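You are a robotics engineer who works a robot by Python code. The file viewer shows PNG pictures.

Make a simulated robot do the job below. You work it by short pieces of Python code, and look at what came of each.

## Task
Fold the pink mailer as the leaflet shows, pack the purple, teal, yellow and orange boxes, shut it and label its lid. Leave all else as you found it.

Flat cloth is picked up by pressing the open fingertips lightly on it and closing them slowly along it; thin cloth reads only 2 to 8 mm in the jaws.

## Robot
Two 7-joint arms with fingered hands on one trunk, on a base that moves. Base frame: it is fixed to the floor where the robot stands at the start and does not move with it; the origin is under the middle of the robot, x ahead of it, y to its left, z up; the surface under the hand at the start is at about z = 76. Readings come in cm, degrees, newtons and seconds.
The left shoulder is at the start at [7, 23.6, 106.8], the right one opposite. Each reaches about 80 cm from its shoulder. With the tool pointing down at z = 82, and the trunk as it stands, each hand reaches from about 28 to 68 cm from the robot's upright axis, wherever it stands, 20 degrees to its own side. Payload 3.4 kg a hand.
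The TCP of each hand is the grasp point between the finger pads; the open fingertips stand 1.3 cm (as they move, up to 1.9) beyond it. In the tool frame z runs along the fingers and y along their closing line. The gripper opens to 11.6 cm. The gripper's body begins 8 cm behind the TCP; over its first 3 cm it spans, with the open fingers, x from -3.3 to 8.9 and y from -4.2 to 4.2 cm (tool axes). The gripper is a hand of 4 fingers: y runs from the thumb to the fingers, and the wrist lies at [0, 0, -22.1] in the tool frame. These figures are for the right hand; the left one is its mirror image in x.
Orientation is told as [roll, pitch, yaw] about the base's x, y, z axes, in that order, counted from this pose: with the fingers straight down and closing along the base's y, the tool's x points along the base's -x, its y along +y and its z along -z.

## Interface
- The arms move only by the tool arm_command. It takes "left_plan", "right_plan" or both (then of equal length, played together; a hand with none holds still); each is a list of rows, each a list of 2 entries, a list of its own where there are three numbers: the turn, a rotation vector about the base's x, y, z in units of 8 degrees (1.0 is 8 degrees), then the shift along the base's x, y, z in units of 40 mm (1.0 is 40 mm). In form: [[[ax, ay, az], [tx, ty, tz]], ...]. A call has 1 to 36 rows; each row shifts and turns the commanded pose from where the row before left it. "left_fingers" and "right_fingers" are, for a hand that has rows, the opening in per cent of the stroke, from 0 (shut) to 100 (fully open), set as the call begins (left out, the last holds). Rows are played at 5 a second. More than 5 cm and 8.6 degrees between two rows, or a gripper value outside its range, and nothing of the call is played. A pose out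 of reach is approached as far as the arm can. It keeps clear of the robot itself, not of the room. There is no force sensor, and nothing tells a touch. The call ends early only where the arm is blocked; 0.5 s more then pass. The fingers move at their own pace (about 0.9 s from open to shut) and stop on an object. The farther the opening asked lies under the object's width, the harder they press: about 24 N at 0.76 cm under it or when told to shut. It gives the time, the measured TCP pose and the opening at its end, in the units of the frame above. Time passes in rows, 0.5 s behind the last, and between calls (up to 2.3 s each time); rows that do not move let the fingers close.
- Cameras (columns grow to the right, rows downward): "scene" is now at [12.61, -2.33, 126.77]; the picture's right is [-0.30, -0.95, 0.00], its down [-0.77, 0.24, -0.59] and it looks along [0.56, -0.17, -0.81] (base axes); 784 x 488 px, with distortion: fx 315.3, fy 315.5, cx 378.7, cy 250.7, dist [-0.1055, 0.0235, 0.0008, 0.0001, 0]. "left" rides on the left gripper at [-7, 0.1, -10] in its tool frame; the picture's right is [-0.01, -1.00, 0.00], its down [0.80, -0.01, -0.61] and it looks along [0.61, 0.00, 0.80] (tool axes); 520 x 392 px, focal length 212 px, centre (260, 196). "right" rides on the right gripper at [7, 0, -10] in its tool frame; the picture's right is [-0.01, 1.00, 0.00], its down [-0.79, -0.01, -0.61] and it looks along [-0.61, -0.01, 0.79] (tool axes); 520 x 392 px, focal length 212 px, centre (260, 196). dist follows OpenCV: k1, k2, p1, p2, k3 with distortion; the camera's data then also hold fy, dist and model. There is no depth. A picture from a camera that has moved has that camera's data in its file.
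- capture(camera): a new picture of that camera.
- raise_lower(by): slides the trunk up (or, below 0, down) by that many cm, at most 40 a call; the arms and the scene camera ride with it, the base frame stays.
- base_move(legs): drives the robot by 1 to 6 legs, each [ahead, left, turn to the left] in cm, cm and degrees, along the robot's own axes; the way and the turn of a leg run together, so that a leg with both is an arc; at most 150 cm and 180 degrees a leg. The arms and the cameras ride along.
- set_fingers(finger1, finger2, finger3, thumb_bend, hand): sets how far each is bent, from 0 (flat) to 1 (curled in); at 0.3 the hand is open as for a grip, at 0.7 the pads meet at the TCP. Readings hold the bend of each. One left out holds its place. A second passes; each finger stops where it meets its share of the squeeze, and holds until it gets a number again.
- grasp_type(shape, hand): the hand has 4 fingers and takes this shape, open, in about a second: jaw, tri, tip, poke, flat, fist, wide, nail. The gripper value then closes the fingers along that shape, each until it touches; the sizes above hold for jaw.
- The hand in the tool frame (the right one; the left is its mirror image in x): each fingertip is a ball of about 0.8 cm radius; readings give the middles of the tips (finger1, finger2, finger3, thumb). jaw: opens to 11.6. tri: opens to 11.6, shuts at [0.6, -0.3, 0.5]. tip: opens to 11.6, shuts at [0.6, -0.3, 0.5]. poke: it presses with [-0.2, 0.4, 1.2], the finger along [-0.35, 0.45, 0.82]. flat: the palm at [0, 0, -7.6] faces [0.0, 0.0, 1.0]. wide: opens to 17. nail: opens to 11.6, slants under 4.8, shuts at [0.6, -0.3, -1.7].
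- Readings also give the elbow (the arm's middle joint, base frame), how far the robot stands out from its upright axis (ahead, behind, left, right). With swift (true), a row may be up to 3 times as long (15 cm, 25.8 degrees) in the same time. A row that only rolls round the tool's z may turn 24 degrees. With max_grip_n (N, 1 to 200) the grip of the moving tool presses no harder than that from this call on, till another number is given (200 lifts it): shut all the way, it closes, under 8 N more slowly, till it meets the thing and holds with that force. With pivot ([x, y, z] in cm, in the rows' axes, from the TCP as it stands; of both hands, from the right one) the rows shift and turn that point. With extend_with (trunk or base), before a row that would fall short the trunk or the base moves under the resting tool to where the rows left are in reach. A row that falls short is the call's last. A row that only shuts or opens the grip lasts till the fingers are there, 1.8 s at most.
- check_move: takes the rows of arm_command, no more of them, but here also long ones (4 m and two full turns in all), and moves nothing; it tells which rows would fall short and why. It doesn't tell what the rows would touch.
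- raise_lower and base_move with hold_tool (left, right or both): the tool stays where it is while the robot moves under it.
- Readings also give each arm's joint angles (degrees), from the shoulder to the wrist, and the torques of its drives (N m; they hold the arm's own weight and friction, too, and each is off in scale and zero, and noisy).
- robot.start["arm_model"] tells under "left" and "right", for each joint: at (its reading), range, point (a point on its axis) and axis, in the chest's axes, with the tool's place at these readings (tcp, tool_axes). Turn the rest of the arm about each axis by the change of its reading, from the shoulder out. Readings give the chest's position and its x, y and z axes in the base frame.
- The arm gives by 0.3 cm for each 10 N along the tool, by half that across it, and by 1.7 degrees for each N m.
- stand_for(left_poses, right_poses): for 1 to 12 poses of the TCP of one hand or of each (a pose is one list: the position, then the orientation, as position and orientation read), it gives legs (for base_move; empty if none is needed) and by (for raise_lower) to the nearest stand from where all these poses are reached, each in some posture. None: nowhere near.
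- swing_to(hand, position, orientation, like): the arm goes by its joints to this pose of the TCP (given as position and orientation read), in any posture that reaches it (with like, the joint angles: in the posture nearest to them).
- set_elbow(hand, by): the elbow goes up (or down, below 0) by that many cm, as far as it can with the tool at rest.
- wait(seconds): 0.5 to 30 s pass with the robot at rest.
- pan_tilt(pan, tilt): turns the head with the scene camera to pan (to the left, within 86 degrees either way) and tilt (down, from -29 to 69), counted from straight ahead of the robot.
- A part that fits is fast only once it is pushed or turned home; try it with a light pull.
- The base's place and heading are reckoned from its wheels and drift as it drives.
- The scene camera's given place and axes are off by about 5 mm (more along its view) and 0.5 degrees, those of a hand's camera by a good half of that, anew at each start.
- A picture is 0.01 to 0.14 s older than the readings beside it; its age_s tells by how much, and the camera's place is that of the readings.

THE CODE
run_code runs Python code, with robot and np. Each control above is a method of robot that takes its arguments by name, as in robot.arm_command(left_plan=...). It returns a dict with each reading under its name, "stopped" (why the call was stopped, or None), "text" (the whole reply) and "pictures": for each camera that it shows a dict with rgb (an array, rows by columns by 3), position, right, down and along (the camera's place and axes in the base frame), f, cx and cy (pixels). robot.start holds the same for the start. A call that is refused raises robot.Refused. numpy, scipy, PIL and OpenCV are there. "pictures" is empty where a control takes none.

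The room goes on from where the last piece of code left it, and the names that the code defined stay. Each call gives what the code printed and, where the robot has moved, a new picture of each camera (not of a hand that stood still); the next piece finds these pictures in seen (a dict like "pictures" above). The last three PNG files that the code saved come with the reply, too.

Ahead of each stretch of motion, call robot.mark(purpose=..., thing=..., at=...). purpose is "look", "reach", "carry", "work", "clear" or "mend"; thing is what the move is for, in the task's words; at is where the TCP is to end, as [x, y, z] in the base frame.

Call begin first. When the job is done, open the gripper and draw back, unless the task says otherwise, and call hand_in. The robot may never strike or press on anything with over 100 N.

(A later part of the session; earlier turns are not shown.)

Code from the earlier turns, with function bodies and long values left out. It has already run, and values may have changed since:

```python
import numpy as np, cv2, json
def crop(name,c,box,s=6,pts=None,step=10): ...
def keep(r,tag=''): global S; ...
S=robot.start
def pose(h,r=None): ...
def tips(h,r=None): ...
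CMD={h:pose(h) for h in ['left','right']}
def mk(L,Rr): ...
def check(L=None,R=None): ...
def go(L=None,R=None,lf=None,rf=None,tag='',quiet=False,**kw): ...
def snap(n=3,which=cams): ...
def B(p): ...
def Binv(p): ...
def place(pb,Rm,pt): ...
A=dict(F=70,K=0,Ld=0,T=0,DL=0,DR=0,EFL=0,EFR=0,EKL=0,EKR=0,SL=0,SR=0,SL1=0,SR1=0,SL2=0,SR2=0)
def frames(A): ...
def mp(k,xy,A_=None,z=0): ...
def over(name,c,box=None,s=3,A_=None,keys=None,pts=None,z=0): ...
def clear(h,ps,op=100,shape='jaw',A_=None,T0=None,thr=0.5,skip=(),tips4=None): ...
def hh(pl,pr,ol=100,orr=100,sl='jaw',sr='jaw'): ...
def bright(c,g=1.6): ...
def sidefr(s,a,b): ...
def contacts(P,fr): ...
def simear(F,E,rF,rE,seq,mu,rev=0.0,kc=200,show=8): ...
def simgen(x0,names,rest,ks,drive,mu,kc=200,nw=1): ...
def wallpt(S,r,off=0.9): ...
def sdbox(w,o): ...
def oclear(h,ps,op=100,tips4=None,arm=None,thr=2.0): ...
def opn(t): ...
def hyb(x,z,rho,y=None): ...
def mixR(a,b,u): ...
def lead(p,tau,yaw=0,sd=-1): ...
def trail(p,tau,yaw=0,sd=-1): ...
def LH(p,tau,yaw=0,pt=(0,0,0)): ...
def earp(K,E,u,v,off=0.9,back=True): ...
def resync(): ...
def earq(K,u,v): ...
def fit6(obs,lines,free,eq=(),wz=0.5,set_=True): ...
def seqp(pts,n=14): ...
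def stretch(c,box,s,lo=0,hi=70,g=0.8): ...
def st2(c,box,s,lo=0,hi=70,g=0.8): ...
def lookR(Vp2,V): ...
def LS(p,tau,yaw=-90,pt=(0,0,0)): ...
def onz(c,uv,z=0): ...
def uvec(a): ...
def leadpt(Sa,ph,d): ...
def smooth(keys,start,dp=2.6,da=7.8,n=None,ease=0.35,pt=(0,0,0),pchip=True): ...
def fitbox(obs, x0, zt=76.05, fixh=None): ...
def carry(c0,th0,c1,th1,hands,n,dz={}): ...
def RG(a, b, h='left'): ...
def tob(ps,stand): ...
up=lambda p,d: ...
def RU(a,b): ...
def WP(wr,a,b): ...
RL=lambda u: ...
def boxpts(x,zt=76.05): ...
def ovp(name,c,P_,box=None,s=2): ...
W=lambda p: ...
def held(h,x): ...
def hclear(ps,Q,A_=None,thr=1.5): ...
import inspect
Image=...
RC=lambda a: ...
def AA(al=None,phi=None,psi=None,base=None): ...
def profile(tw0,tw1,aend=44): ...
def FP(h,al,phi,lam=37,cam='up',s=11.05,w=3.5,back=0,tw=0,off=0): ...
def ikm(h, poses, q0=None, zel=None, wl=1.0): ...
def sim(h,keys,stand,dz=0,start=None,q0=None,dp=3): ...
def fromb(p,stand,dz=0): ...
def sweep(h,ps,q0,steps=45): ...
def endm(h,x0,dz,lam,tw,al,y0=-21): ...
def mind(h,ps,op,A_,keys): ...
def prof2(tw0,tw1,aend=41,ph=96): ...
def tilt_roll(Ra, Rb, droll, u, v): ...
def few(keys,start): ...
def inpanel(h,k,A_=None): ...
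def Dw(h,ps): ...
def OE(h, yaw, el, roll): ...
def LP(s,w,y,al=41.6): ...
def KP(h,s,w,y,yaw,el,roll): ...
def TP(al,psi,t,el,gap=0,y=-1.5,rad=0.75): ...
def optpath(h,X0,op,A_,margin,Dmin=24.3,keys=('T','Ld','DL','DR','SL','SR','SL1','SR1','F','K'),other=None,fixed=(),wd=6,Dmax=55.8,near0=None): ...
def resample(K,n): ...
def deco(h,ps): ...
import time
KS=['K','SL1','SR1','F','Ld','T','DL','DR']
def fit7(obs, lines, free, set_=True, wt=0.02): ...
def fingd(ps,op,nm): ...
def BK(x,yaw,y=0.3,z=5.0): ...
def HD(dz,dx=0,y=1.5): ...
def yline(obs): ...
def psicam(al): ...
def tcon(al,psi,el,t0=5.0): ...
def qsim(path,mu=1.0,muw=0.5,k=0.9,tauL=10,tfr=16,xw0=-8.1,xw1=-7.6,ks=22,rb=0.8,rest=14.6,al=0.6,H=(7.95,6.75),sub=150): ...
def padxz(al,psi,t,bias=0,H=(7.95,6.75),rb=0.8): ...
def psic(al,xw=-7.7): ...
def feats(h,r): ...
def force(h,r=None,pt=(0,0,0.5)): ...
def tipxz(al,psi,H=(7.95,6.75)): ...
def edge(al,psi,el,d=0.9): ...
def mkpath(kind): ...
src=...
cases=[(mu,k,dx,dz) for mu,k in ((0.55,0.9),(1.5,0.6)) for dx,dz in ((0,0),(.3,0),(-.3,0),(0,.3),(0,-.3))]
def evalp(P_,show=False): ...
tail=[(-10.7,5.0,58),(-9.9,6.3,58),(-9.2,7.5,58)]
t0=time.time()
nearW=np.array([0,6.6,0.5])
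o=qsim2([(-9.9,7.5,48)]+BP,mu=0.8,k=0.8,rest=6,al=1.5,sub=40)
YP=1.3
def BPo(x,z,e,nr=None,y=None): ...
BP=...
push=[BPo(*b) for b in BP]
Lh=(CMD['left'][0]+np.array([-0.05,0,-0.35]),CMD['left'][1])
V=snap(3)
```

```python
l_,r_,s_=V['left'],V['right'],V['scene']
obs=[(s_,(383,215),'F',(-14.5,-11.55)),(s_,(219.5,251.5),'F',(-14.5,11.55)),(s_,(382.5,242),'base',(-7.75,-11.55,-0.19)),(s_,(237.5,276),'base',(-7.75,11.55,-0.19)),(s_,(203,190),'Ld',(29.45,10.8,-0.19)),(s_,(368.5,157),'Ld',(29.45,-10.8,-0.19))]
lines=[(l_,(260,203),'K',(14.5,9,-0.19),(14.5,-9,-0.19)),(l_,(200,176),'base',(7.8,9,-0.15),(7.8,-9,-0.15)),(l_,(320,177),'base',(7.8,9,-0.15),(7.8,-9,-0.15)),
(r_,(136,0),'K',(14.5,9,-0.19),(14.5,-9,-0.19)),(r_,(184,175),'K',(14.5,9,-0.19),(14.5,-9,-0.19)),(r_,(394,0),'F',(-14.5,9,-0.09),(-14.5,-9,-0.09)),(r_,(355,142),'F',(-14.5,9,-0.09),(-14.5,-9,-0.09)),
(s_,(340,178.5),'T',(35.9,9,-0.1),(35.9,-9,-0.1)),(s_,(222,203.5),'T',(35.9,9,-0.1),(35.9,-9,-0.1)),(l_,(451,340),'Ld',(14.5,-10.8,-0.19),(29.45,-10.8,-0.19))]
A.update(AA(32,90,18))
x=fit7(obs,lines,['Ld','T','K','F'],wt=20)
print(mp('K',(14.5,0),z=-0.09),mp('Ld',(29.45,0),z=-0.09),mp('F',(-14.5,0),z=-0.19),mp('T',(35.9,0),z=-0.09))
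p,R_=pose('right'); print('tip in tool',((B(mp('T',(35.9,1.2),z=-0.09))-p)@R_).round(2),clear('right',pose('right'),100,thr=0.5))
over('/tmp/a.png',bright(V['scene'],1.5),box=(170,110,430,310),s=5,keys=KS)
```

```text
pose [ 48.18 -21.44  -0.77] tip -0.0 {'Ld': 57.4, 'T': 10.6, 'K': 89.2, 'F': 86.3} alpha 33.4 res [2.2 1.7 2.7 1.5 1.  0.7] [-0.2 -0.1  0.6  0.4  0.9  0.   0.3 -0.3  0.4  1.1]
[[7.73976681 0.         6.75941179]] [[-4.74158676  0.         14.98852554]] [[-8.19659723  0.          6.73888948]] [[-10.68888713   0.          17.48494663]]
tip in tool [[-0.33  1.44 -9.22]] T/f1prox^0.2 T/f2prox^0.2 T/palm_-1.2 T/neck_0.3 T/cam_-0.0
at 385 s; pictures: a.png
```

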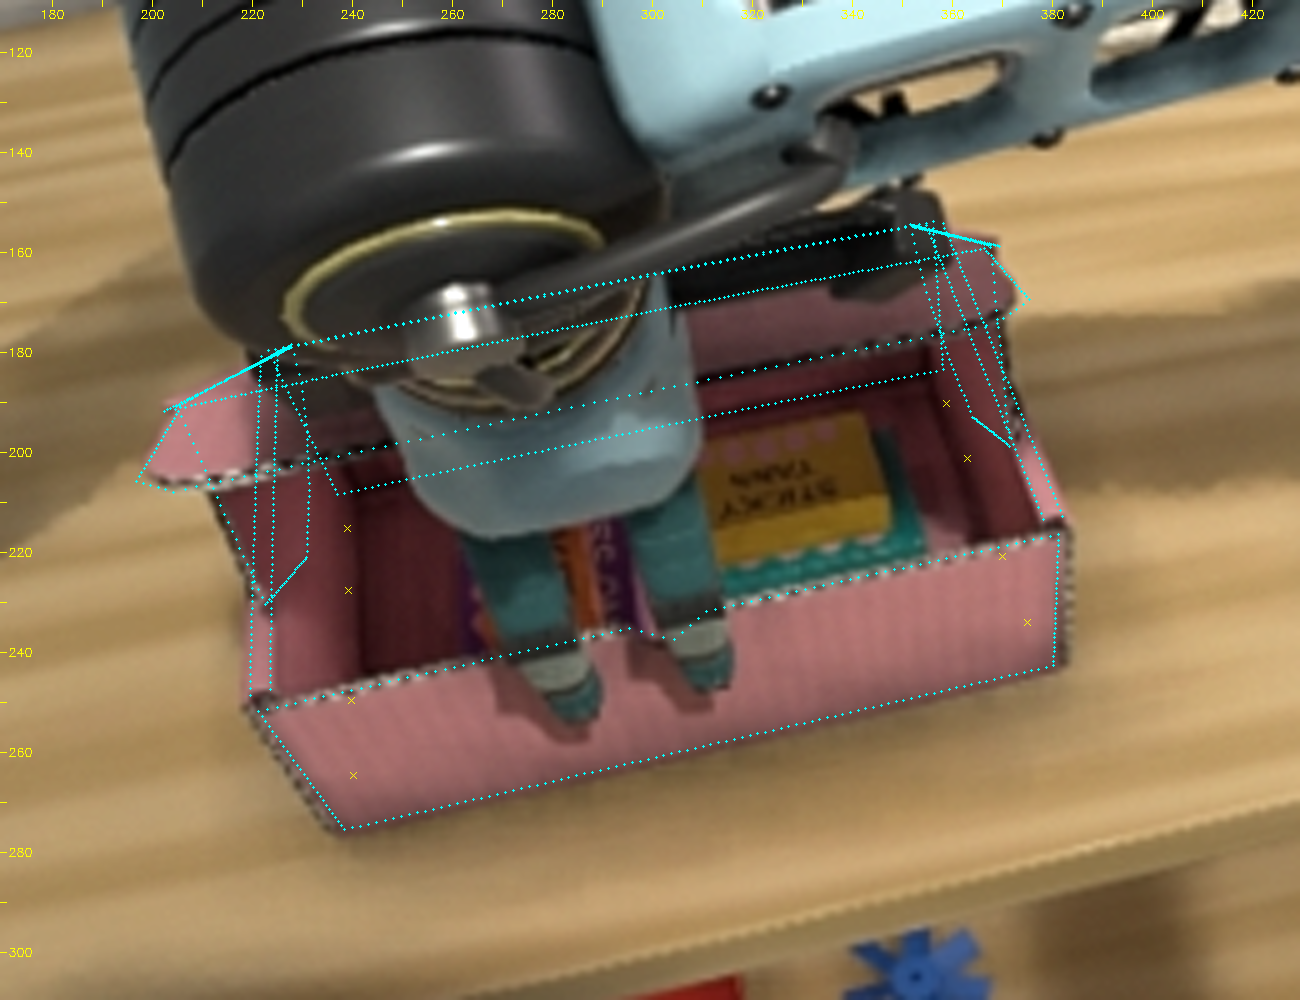

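```python
def PP(al,psi,e,t=5.4,y=None):
    T=frames(AA(al,None,psi))['T']; pb=(T@np.array([29.45+t,YP if y is None else y,-0.095,1]))[:3]
    return place(pb,OE('right',0,e,90),(0,0,0.5))
c0=Binv(CMD['right'][0]+CMD['right'][1]@np.array([0,0,.5]))
k1=place((c0[0]-2.2,YP,c0[2]+2.2),OE('right',0,50,90),(0,0,.5)); k2=place((-8.4,YP,15.0),OE('right',0,36,90),(0,0,.5))
pin=PP(33.4,10.6,22)
Rp=smooth([k1,k2,pin],CMD['right'],dp=1.6,da=5)
for p in Rp:
    tp=((B(mp('T',(35.9,1.2),z=-0.09))-p[0])@p[1]).round(1)[0]
    print(Binv(p[0]).round(1),tp,clear('right',p,100,thr=0.8),hh(pose('left'),p,72,100),'D %.1f'%Dw('right',p))
FS=[(36,13,21),(39,18,20),(41.5,26,19),(43,36,18),(44,46,18),(44,56,18),(44,66,18)]
fold=[PP(*f) for f in FS]
ik=ikm('right',Rp+fold)
for k in ik[len(Rp)-2:]: print(k[0].round(0),k[1].round(0),k[2].round(0))
check(R=Rp+fold)
```

```text
[-5.1  1.1 11.2] [-0.1  1.  -8.4] T/f1prox^0.5 T/f2prox^0.5 T/palm_-0.8 T/cam_0.4 block-f3tip 1.6 D 36.9
[-6.2  1.3 12.3] [ 0.1  0.3 -6.9] T/palm_0.8 block-f3tip 2.0 D 35.6
[-7.2  1.3 13.4] [ 0.1 -0.3 -5.4]  block-f3tip 2.9 D 34.0
[-8.1  1.3 14.5] [ 0.1 -0.6 -3.9]  block-f3tip 3.7 D 32.4
[-8.9  1.3 15.4] [ 0.1 -0.7 -2.7]  block-f3tip 4.9 D 31.0
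[-9.5  1.3 16.3] [ 0.1 -0.5 -1.6]  block-f3tip 6.2 D 29.8
[-10.    1.3  16.9] [ 0.1 -0.2 -0.9]  wrist-f3tip 6.7 D 29.0
[-10.2   1.3  17.3] [ 0.1 -0.  -0.6]  wrist-f3tip 6.8 D 28.6
[ 125.   12.  -99.  132. -121.  100.  120.] [ 27. -47. 113.] [ 18. -20. 102.]
[ 127.   11. -100.  133. -122.  100.  123.] [ 26. -47. 114.] [ 17. -20. 102.]
[ 128.   11. -100.  132. -122.  100.  122.] [ 26. -47. 114.] [ 18. -20. 102.]
[ 128.   11. -101.  132. -123.  100.  122.] [ 26. -47. 114.] [ 18. -20. 102.]
[ 128.   11. -101.  132. -124.  100.  122.] [ 26. -47. 114.] [ 18. -20. 102.]
[ 128.   10. -103.  132. -126.  100.  124.] [ 26. -46. 114.] [ 18. -20. 101.]
[ 128.    9. -104.  132. -127.  100.  125.] [ 26. -46. 114.] [ 18. -20. 100.]
[ 127.    9. -105.  132. -128.  100.  126.] [ 26. -46. 113.] [ 18. -20.  99.]
[ 126.    8. -107.  132. -129.  100.  127.] [ 27. -45. 113.] [ 19. -20.  98.]
every row is in reach
right fingertips at the last pose, as now bent (base frame): [[38.1, -21.9, 85.1], [38.0, -18.1, 85.1], [42.2, -18.2, 97.7], [42.0, -21.9, 97.7]]
at 385 s; pictures: scene
```

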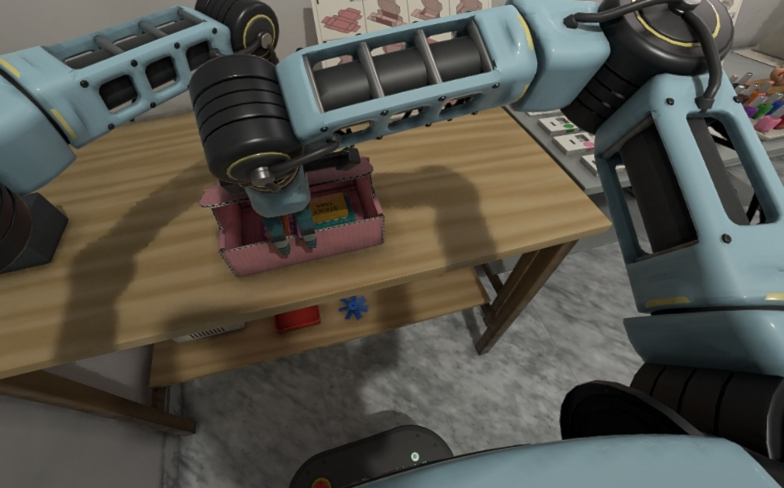

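```python
robot.mark(purpose='mend',thing='tuck flap of the mailer lid',at=[float(v_) for v_ in pin[0]])
go(R=Rp,tag='to tuck pinch')
print('R',force('right'),'L',force('left',None,(1.9,0,.5)))
V=snap(3)
over('/tmp/a.png',bright(V['scene'],1.5),box=(170,110,430,310),s=5,keys=KS)
over('/tmp/c.png',bright(V['right'],1.5),s=3,keys=KS)
```

```text
left p [ 57.81 -20.08  84.85] ori [0.1, -15.8, -0.9] err [-0.07 -0.04  0.78] [ 0.1  0.2 -0.2] open 8.24 elb [30.13, 1.48, 105.55] q [108.7, 3.0, -104.6, 56.1, -79.4, 79.3, -39.4]
right p [ 38.06 -20.17  93.59] ori [-68.0, 0.3, 89.5] err [ 0.04 -0.17  0.08] [-0.3  0.   0.3] open 11.51 elb [26.36, -46.51, 113.23] q [127.0, 10.4, -99.2, 133.0, -121.8, 101.3, 122.4]
R [-0.2 -0.2  0.6] L [ -1.6   0.2 -16.2]
at 387 s; pictures: scene, right, a.png, c.png
```

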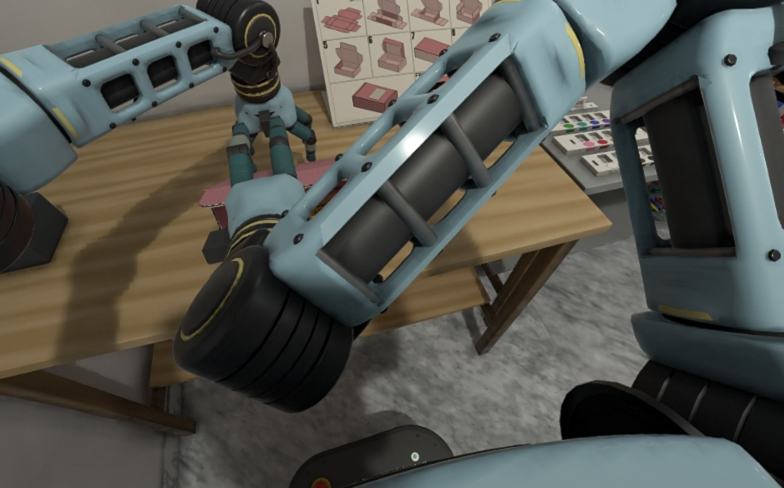

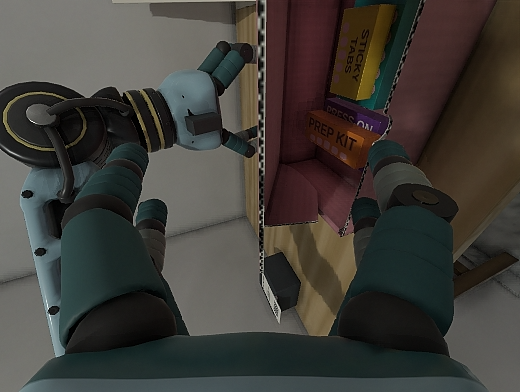

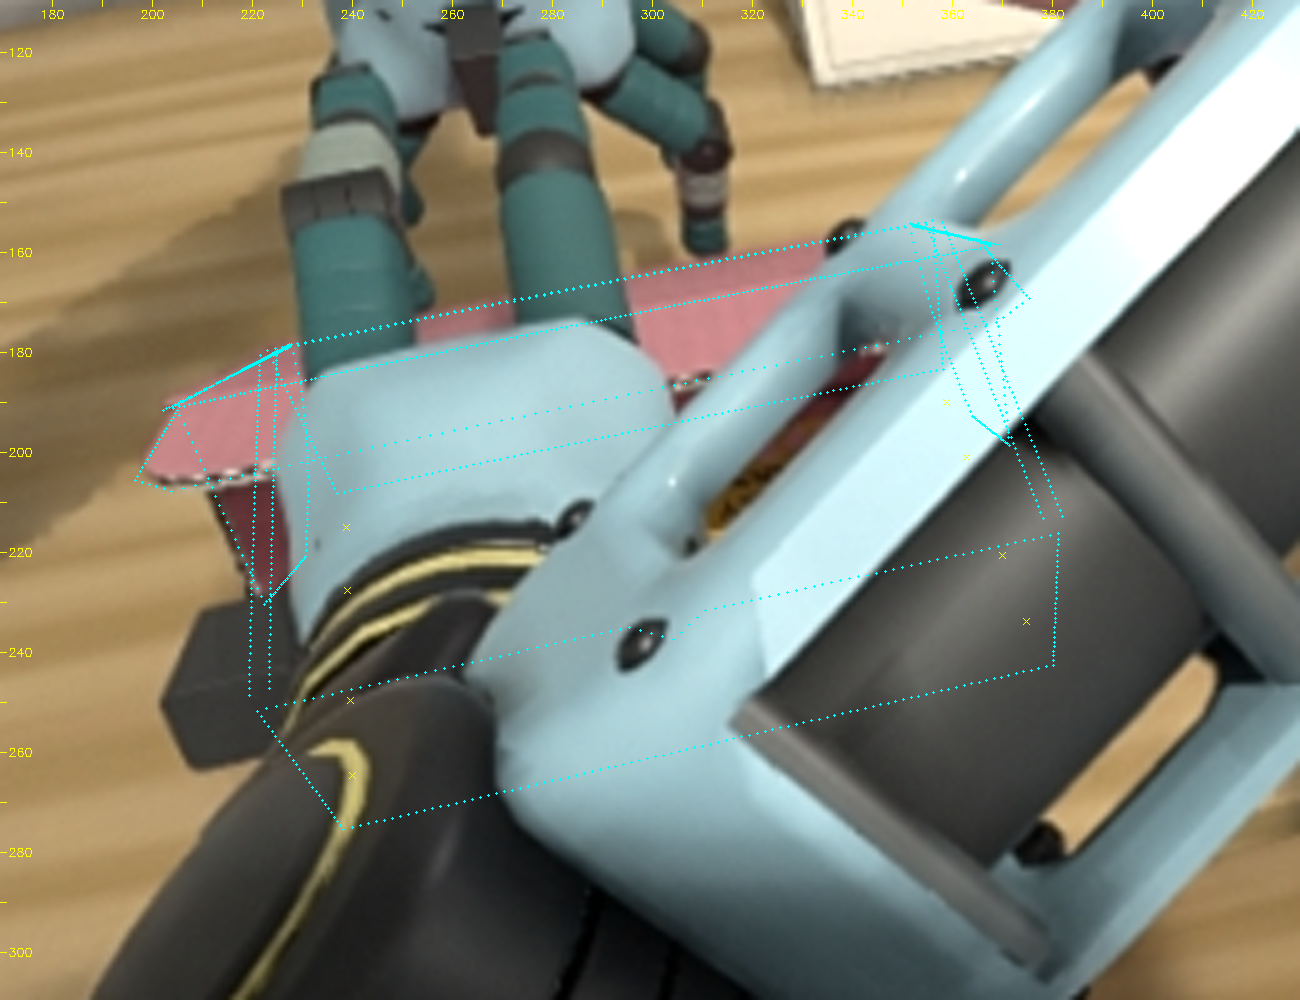

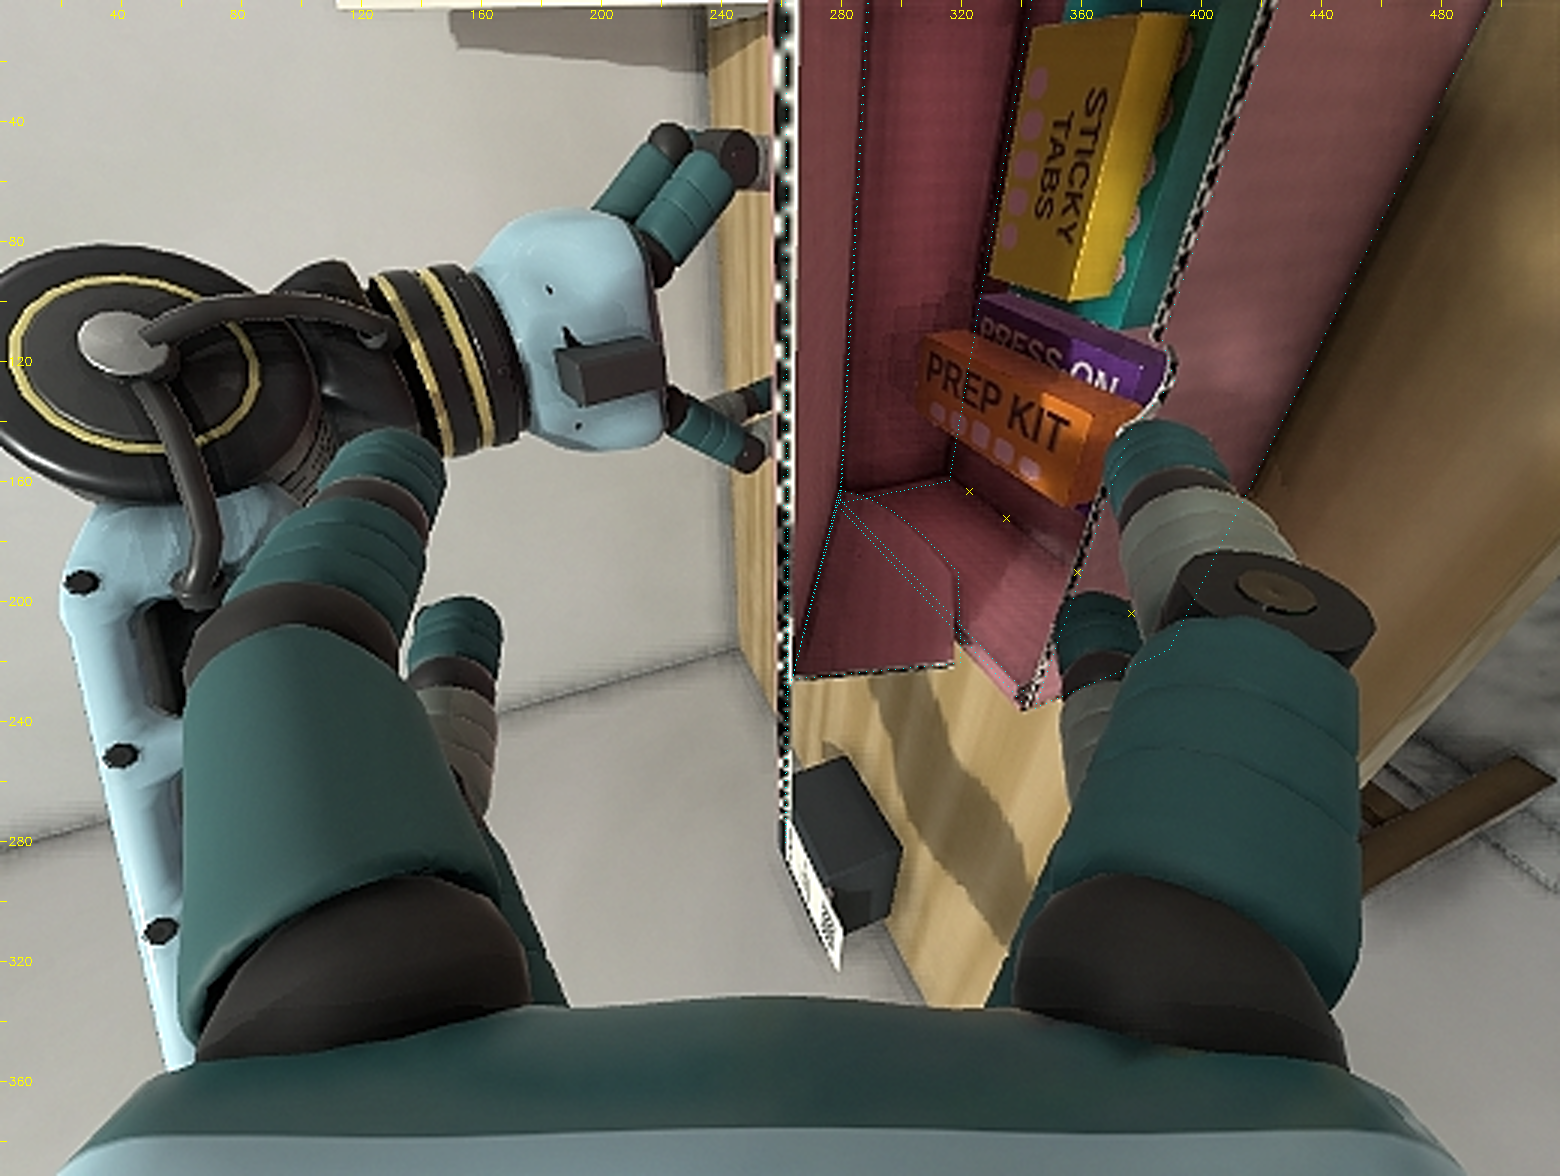

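```python
FS=[(35.5,12,17),(38,17,12),(40,25,8),(41.5,35,5),(42,45,4),(42,55,4),(42,65,4),(41.5,75,4)]
fold=[PP(*f) for f in FS]
t=robot.check_move(**mk(None,fold))['text']; print(t[:200])
print([round(Dw('right',p),1) for p in fold])
if 'every row is in reach' in t:
    robot.mark(purpose='work',thing='tuck flap of the mailer lid',at=[float(v_) for v_ in fold[-1][0]])
    go(R=[CMD['right']],rf=0,max_grip_n=14,tag='pinch tuck')
    print(inpanel('right','T'))
    if 0.2<S['right_opening']<1.2 or True:
        go(R=fold,tag='fold tuck pinched')
        A.update(AA(41.5,90,75))
        print(inpanel('right','T'),'R',force('right'),'L',force('left',None,(1.9,0,.5)),Binv(tips('left')).round(2))
        V=snap(3)
        over('/tmp/a.png',bright(V['scene'],1.5),box=(170,110,430,310),s=5,keys=KS)
        over('/tmp/c.png',bright(V['right'],1.5),s=3,keys=KS)
```

```text
every row is in reach
right fingertips at the last pose, as now bent (base frame): [[39.7, -21.9, 83.4], [39.7, -18.1, 83.3], [40.7, -18.1, 96.5], [40.5, -21.8, 96.5]]
[np.float64(28.2), np.float64(28.0), np.float64(27.9), np.float64(28.0), np.float64(28.1), np.float64(28.3), np.float64(28.5), np.float64(28.9)]
left p [ 57.8  -20.07  84.87] ori [0.0, -15.9, -0.9] err [-0.08 -0.03  0.8 ] [ 0.   0.1 -0.2] open 8.31 elb [30.13, 1.48, 105.55] q [108.7, 3.1, -104.6, 56.3, -79.4, 79.3, -39.3]
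right p [ 38.07 -20.17  93.58] ori [-68.0, 0.3, 89.3] err [ 0.05 -0.17  0.07] [-0.3  0.   0.1] open 0.01 elb [26.36, -46.51, 113.23] q [127.0, 10.4, -99.2, 133.0, -121.8, 101.3, 122.4]
[[34.83 -0.83  0.71]
 [34.93  2.91  0.76]
 [34.94  3.09 -0.82]
 [34.81 -0.72 -0.84]]
left p [ 57.97 -20.02  84.81] ori [0.1, -16.4, -0.7] err [0.09 0.02 0.74] [ 0.1 -0.4  0. ] open 8.16 elb [30.14, 1.56, 105.1] q [108.6, 2.8, -104.8, 55.8, -79.7, 79.1, -39.4]
right p [ 39.37 -20.06  90.36] ori [-87.0, 0.3, 89.3] err [-0.37 -0.04  0.4 ] [-0.3 -1.   0.1] open 0.01 elb [23.91, -37.55, 115.31] q [135.8, -9.0, -119.7, 132.7, -132.5, 104.0, 147.4]
[[35.51 -0.69  0.24]
 [35.46  3.11  0.08]
 [34.92  3.2  -1.16]
 [34.85 -0.52 -1.11]] R [11.4 -0.3 -6.7] L [-10.9   1.1 -14.7] [[11.74  6.56  8.63]
 [ 8.08  6.5   7.51]
 [ 8.13 -3.47  7.61]
 [11.58 -3.34  8.76]]
at 394 s; pictures: scene, right, a.png, c.png
```

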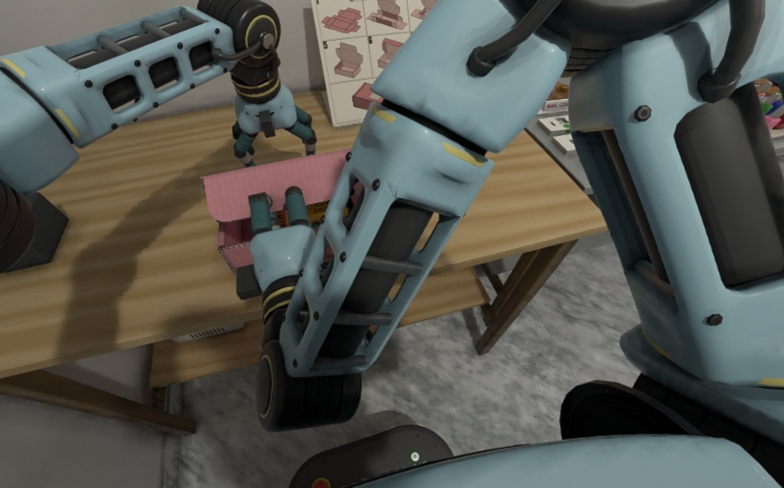

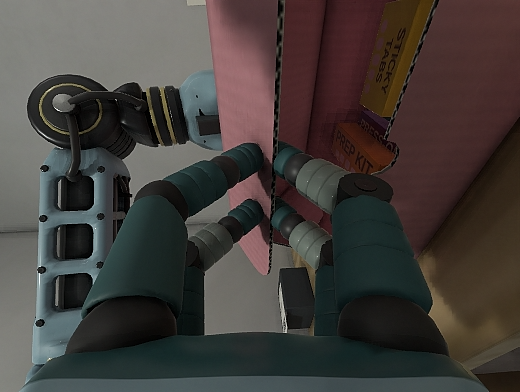

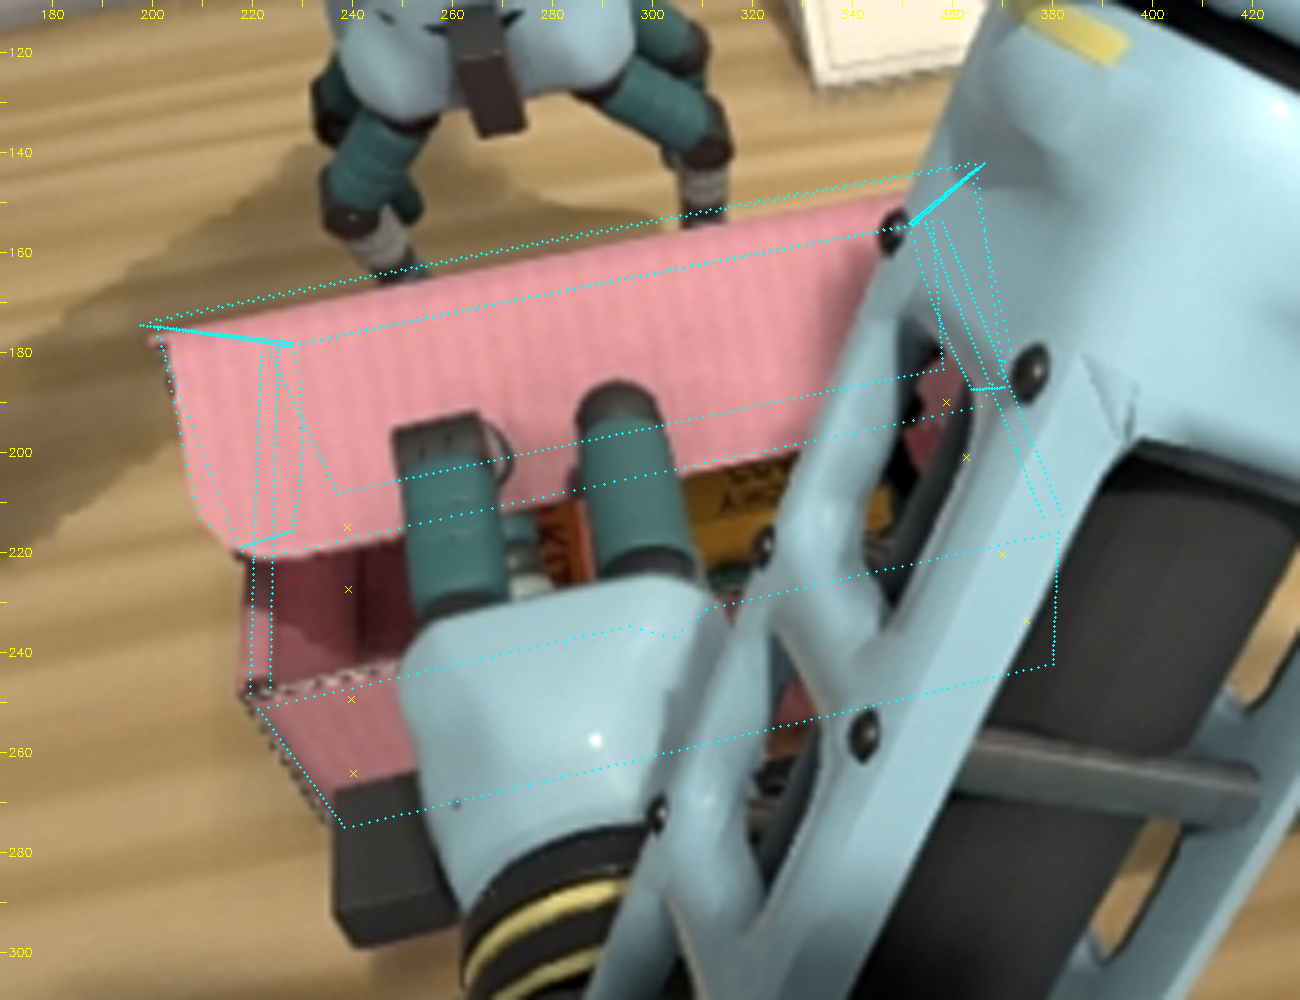

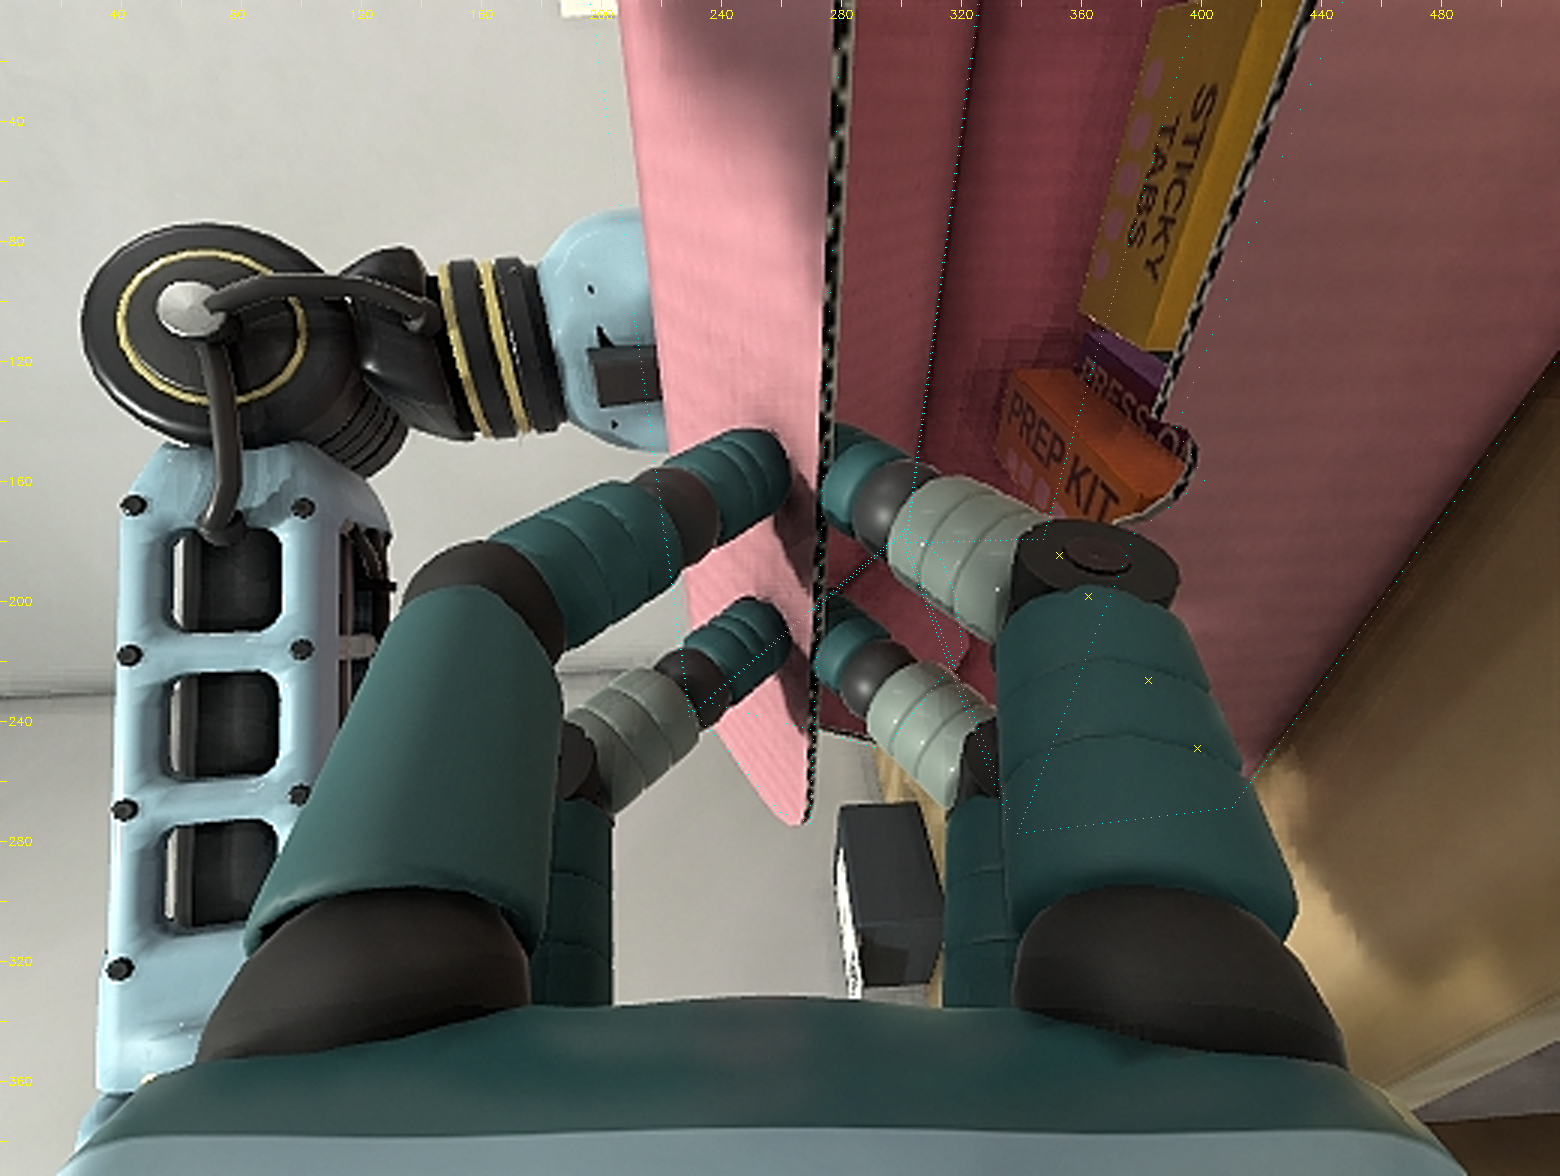

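```python
l_,r_,s_=V['left'],V['right'],V['scene']
obs=[(s_,(219.5,249),'F',(-14.5,11.55)),(s_,(200,177.5),'Ld',(29.45,10.8,-0.19))]
lines=[(r_,(325,0),'K',(14.45,9,0),(14.45,-9,0)),(r_,(307,150),'K',(14.45,9,0),(14.45,-9,0)),(r_,(436,0),'F',(-14.5,9,-0.09),(-14.5,-9,-0.09)),(r_,(388,130),'F',(-14.5,9,-0.09),(-14.5,-9,-0.09)),
(r_,(519,119),'base',(-7.8,9,-0.15),(-7.8,-9,-0.15)),(r_,(420,252),'base',(-7.8,9,-0.15),(-7.8,-9,-0.15)),
(r_,(206,0),'T',(29.45,9,-0.19),(29.45,-9,-0.19)),(r_,(227,185),'T',(29.45,9,-0.19),(29.45,-9,-0.19)),(r_,(280,0),'T',(35.9,9,-0.095),(35.9,-9,-0.095)),(r_,(272.5,190),'T',(35.9,9,-0.095),(35.9,-9,-0.095)),
(s_,(240,218.5),'T',(35.9,9,-0.19),(35.9,-9,-0.19)),(s_,(315,202.5),'T',(35.9,9,-0.19),(35.9,-9,-0.19)),(s_,(300,156.5),'T',(29.45,9,-0.19),(29.45,-9,-0.19)),(l_,(260,203),'K',(14.5,9,-0.19),(14.5,-9,-0.19))]
Image.fromarray(crop(None,bright(l_,1.8),(100,120,460,330),3,step=20)).save('/tmp/b.png')
x=fit6(obs,lines,['Ld','T','K','F'],set_=False,wz=1)
print('crease',yline([(r_,(206,0)),(r_,(227,185)),(s_,(300,156.5))]),'tip',yline([(r_,(280,0)),(r_,(272.5,190)),(s_,(280,210))]),'hinge',yline([(r_,(325,0)),(l_,(260,203))]))
print(Binv(tips('right')).round(2),S['right_bend'],S['right_fingertips'])
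```

```text
pose [ 48.04 -21.48  -0.88] dz,rx,ry [0.23 0.21 2.89] {'Ld': 53.9, 'T': 66.8, 'K': 89.5, 'F': 83.3} res [0.3 0.6] [-1.9  0.5 -0.   0.1  0.4 -0.6  0.8  0.3 -0.   0.2 -0.9 -1.2 -1.2  1.6]
crease [-3.41 16.16] tip [-9.09 13.08] hinge [7.94 6.72]
[[-8.33 -0.69 13.04]
 [-8.38  3.11 13.21]
 [-8.61  3.2  14.54]
 [-8.52 -0.52 14.53]] [0.69, 0.69, 0.72, 0.72] [[1.94, 1.06, 0.55], [-1.85, 0.88, 0.5], [-1.94, -0.44, 0.2], [1.78, -0.42, 0.28]]
at 394 s; pictures: b.png
```

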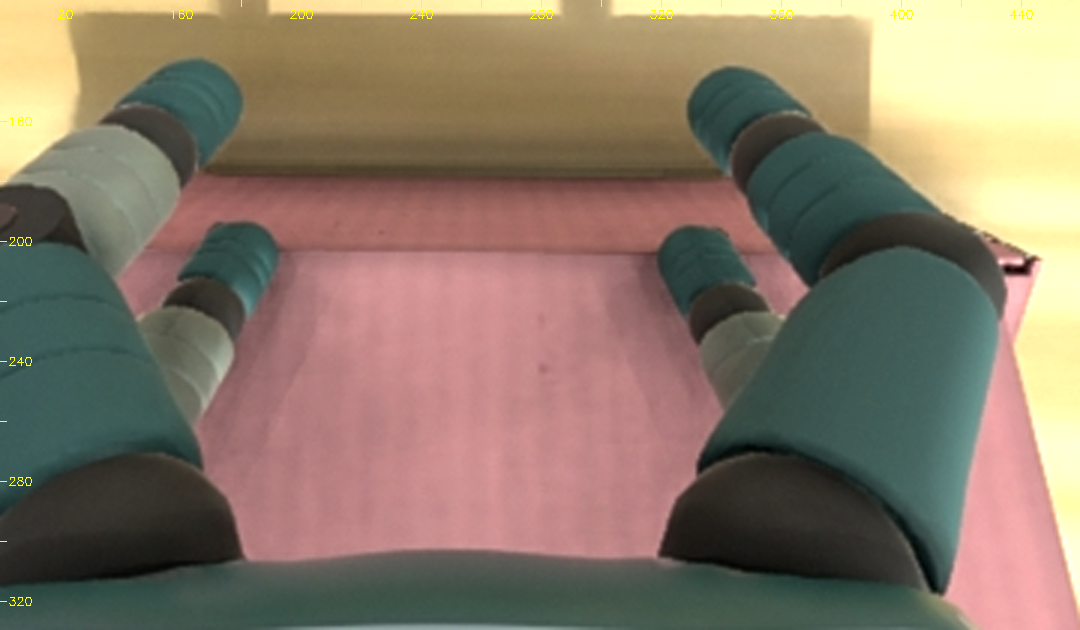

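```python
fold=[PP(40.6,83,3),PP(39.6,91,2.5)]
Lh=(CMD['left'][0]+np.array([-0.1,0,-0.2]),CMD['left'][1])
t=robot.check_move(**mk([Lh],fold))['text']; print(t[:200])
if 'every row is in reach' in t:
    robot.mark(purpose='work',thing='tuck flap of the mailer lid',at=[float(v_) for v_ in fold[-1][0]])
    go(L=[Lh],R=fold,tag='fold tuck 85')
    print('R',force('right'),'L',force('left',None,(1.9,0,.5)),Binv(tips('right')).round(2),S['right_bend'])
    r=keep(robot.set_fingers(finger1=0.56,finger2=0.56,hand='right'),'lower fingers off')
    print('R',force('right'),'L',force('left',None,(1.9,0,.5)),Binv(tips('right')).round(2),S['right_bend'],S['right_fingertips'],Binv(tips('left')).round(2))
    A.update(AA(37,90,82))
    V=snap(3)
    over('/tmp/a.png',bright(V['scene'],1.5),box=(170,110,430,310),s=5,keys=KS)
    over('/tmp/c.png',bright(V['right'],1.5),s=3,keys=KS)
```

```text
every row is in reach
left fingertips at the last pose, as now bent (base frame): [[59.8, -15.1, 83.9], [56.2, -15.1, 82.8], [56.0, -25.1, 82.9], [59.6, -25.0, 83.9]]
right fingertips at the last pose
left p [ 57.93 -19.98  84.86] ori [0.1, -16.7, -0.8] err [0.15 0.06 0.99] [ 0.1 -0.7 -0.1] open 8.28 elb [30.25, 1.54, 105.13] q [108.4, 3.0, -104.8, 55.9, -79.9, 78.7, -39.4]
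right p [ 39.7  -20.05  88.85] ori [-89.8, 0.2, 88.9] err [-0.85 -0.01  0.52] [-0.2 -2.3 -0.3] open 0.16 elb [24.41, -36.31, 113.83] q [133.2, -12.8, -123.4, 130.6, -135.0, 106.5, 150.8]
R [ 21.4   1.6 -19. ] L [-18.    2.5 -19.6] [[-7.94 -0.64 11.47]
 [-7.91  3.19 11.45]
 [-8.26  3.18 13.09]
 [-8.24 -0.62 13.1 ]] [0.67, 0.67, 0.72, 0.73]
R [ 5.2  0.2 -2.1] L [ -7.6   1.4 -18.9] [[-7.27 -0.6   9.67]
 [-7.34  3.1   9.67]
 [-7.56  3.16 12.69]
 [-7.48 -0.56 12.83]] [0.58, 0.58, 0.72, 0.75] [[1.86, 2.51, 0.65], [-1.84, 2.52, 0.57], [-1.91, -0.49, 0.22], [1.81, -0.64, 0.3]] [[11.61  6.38  8.62]
 [ 7.95  6.38  7.66]
 [ 8.   -3.63  7.68]
 [11.43 -3.52  8.77]]
at 396 s; pictures: scene, right, a.png, c.png
```

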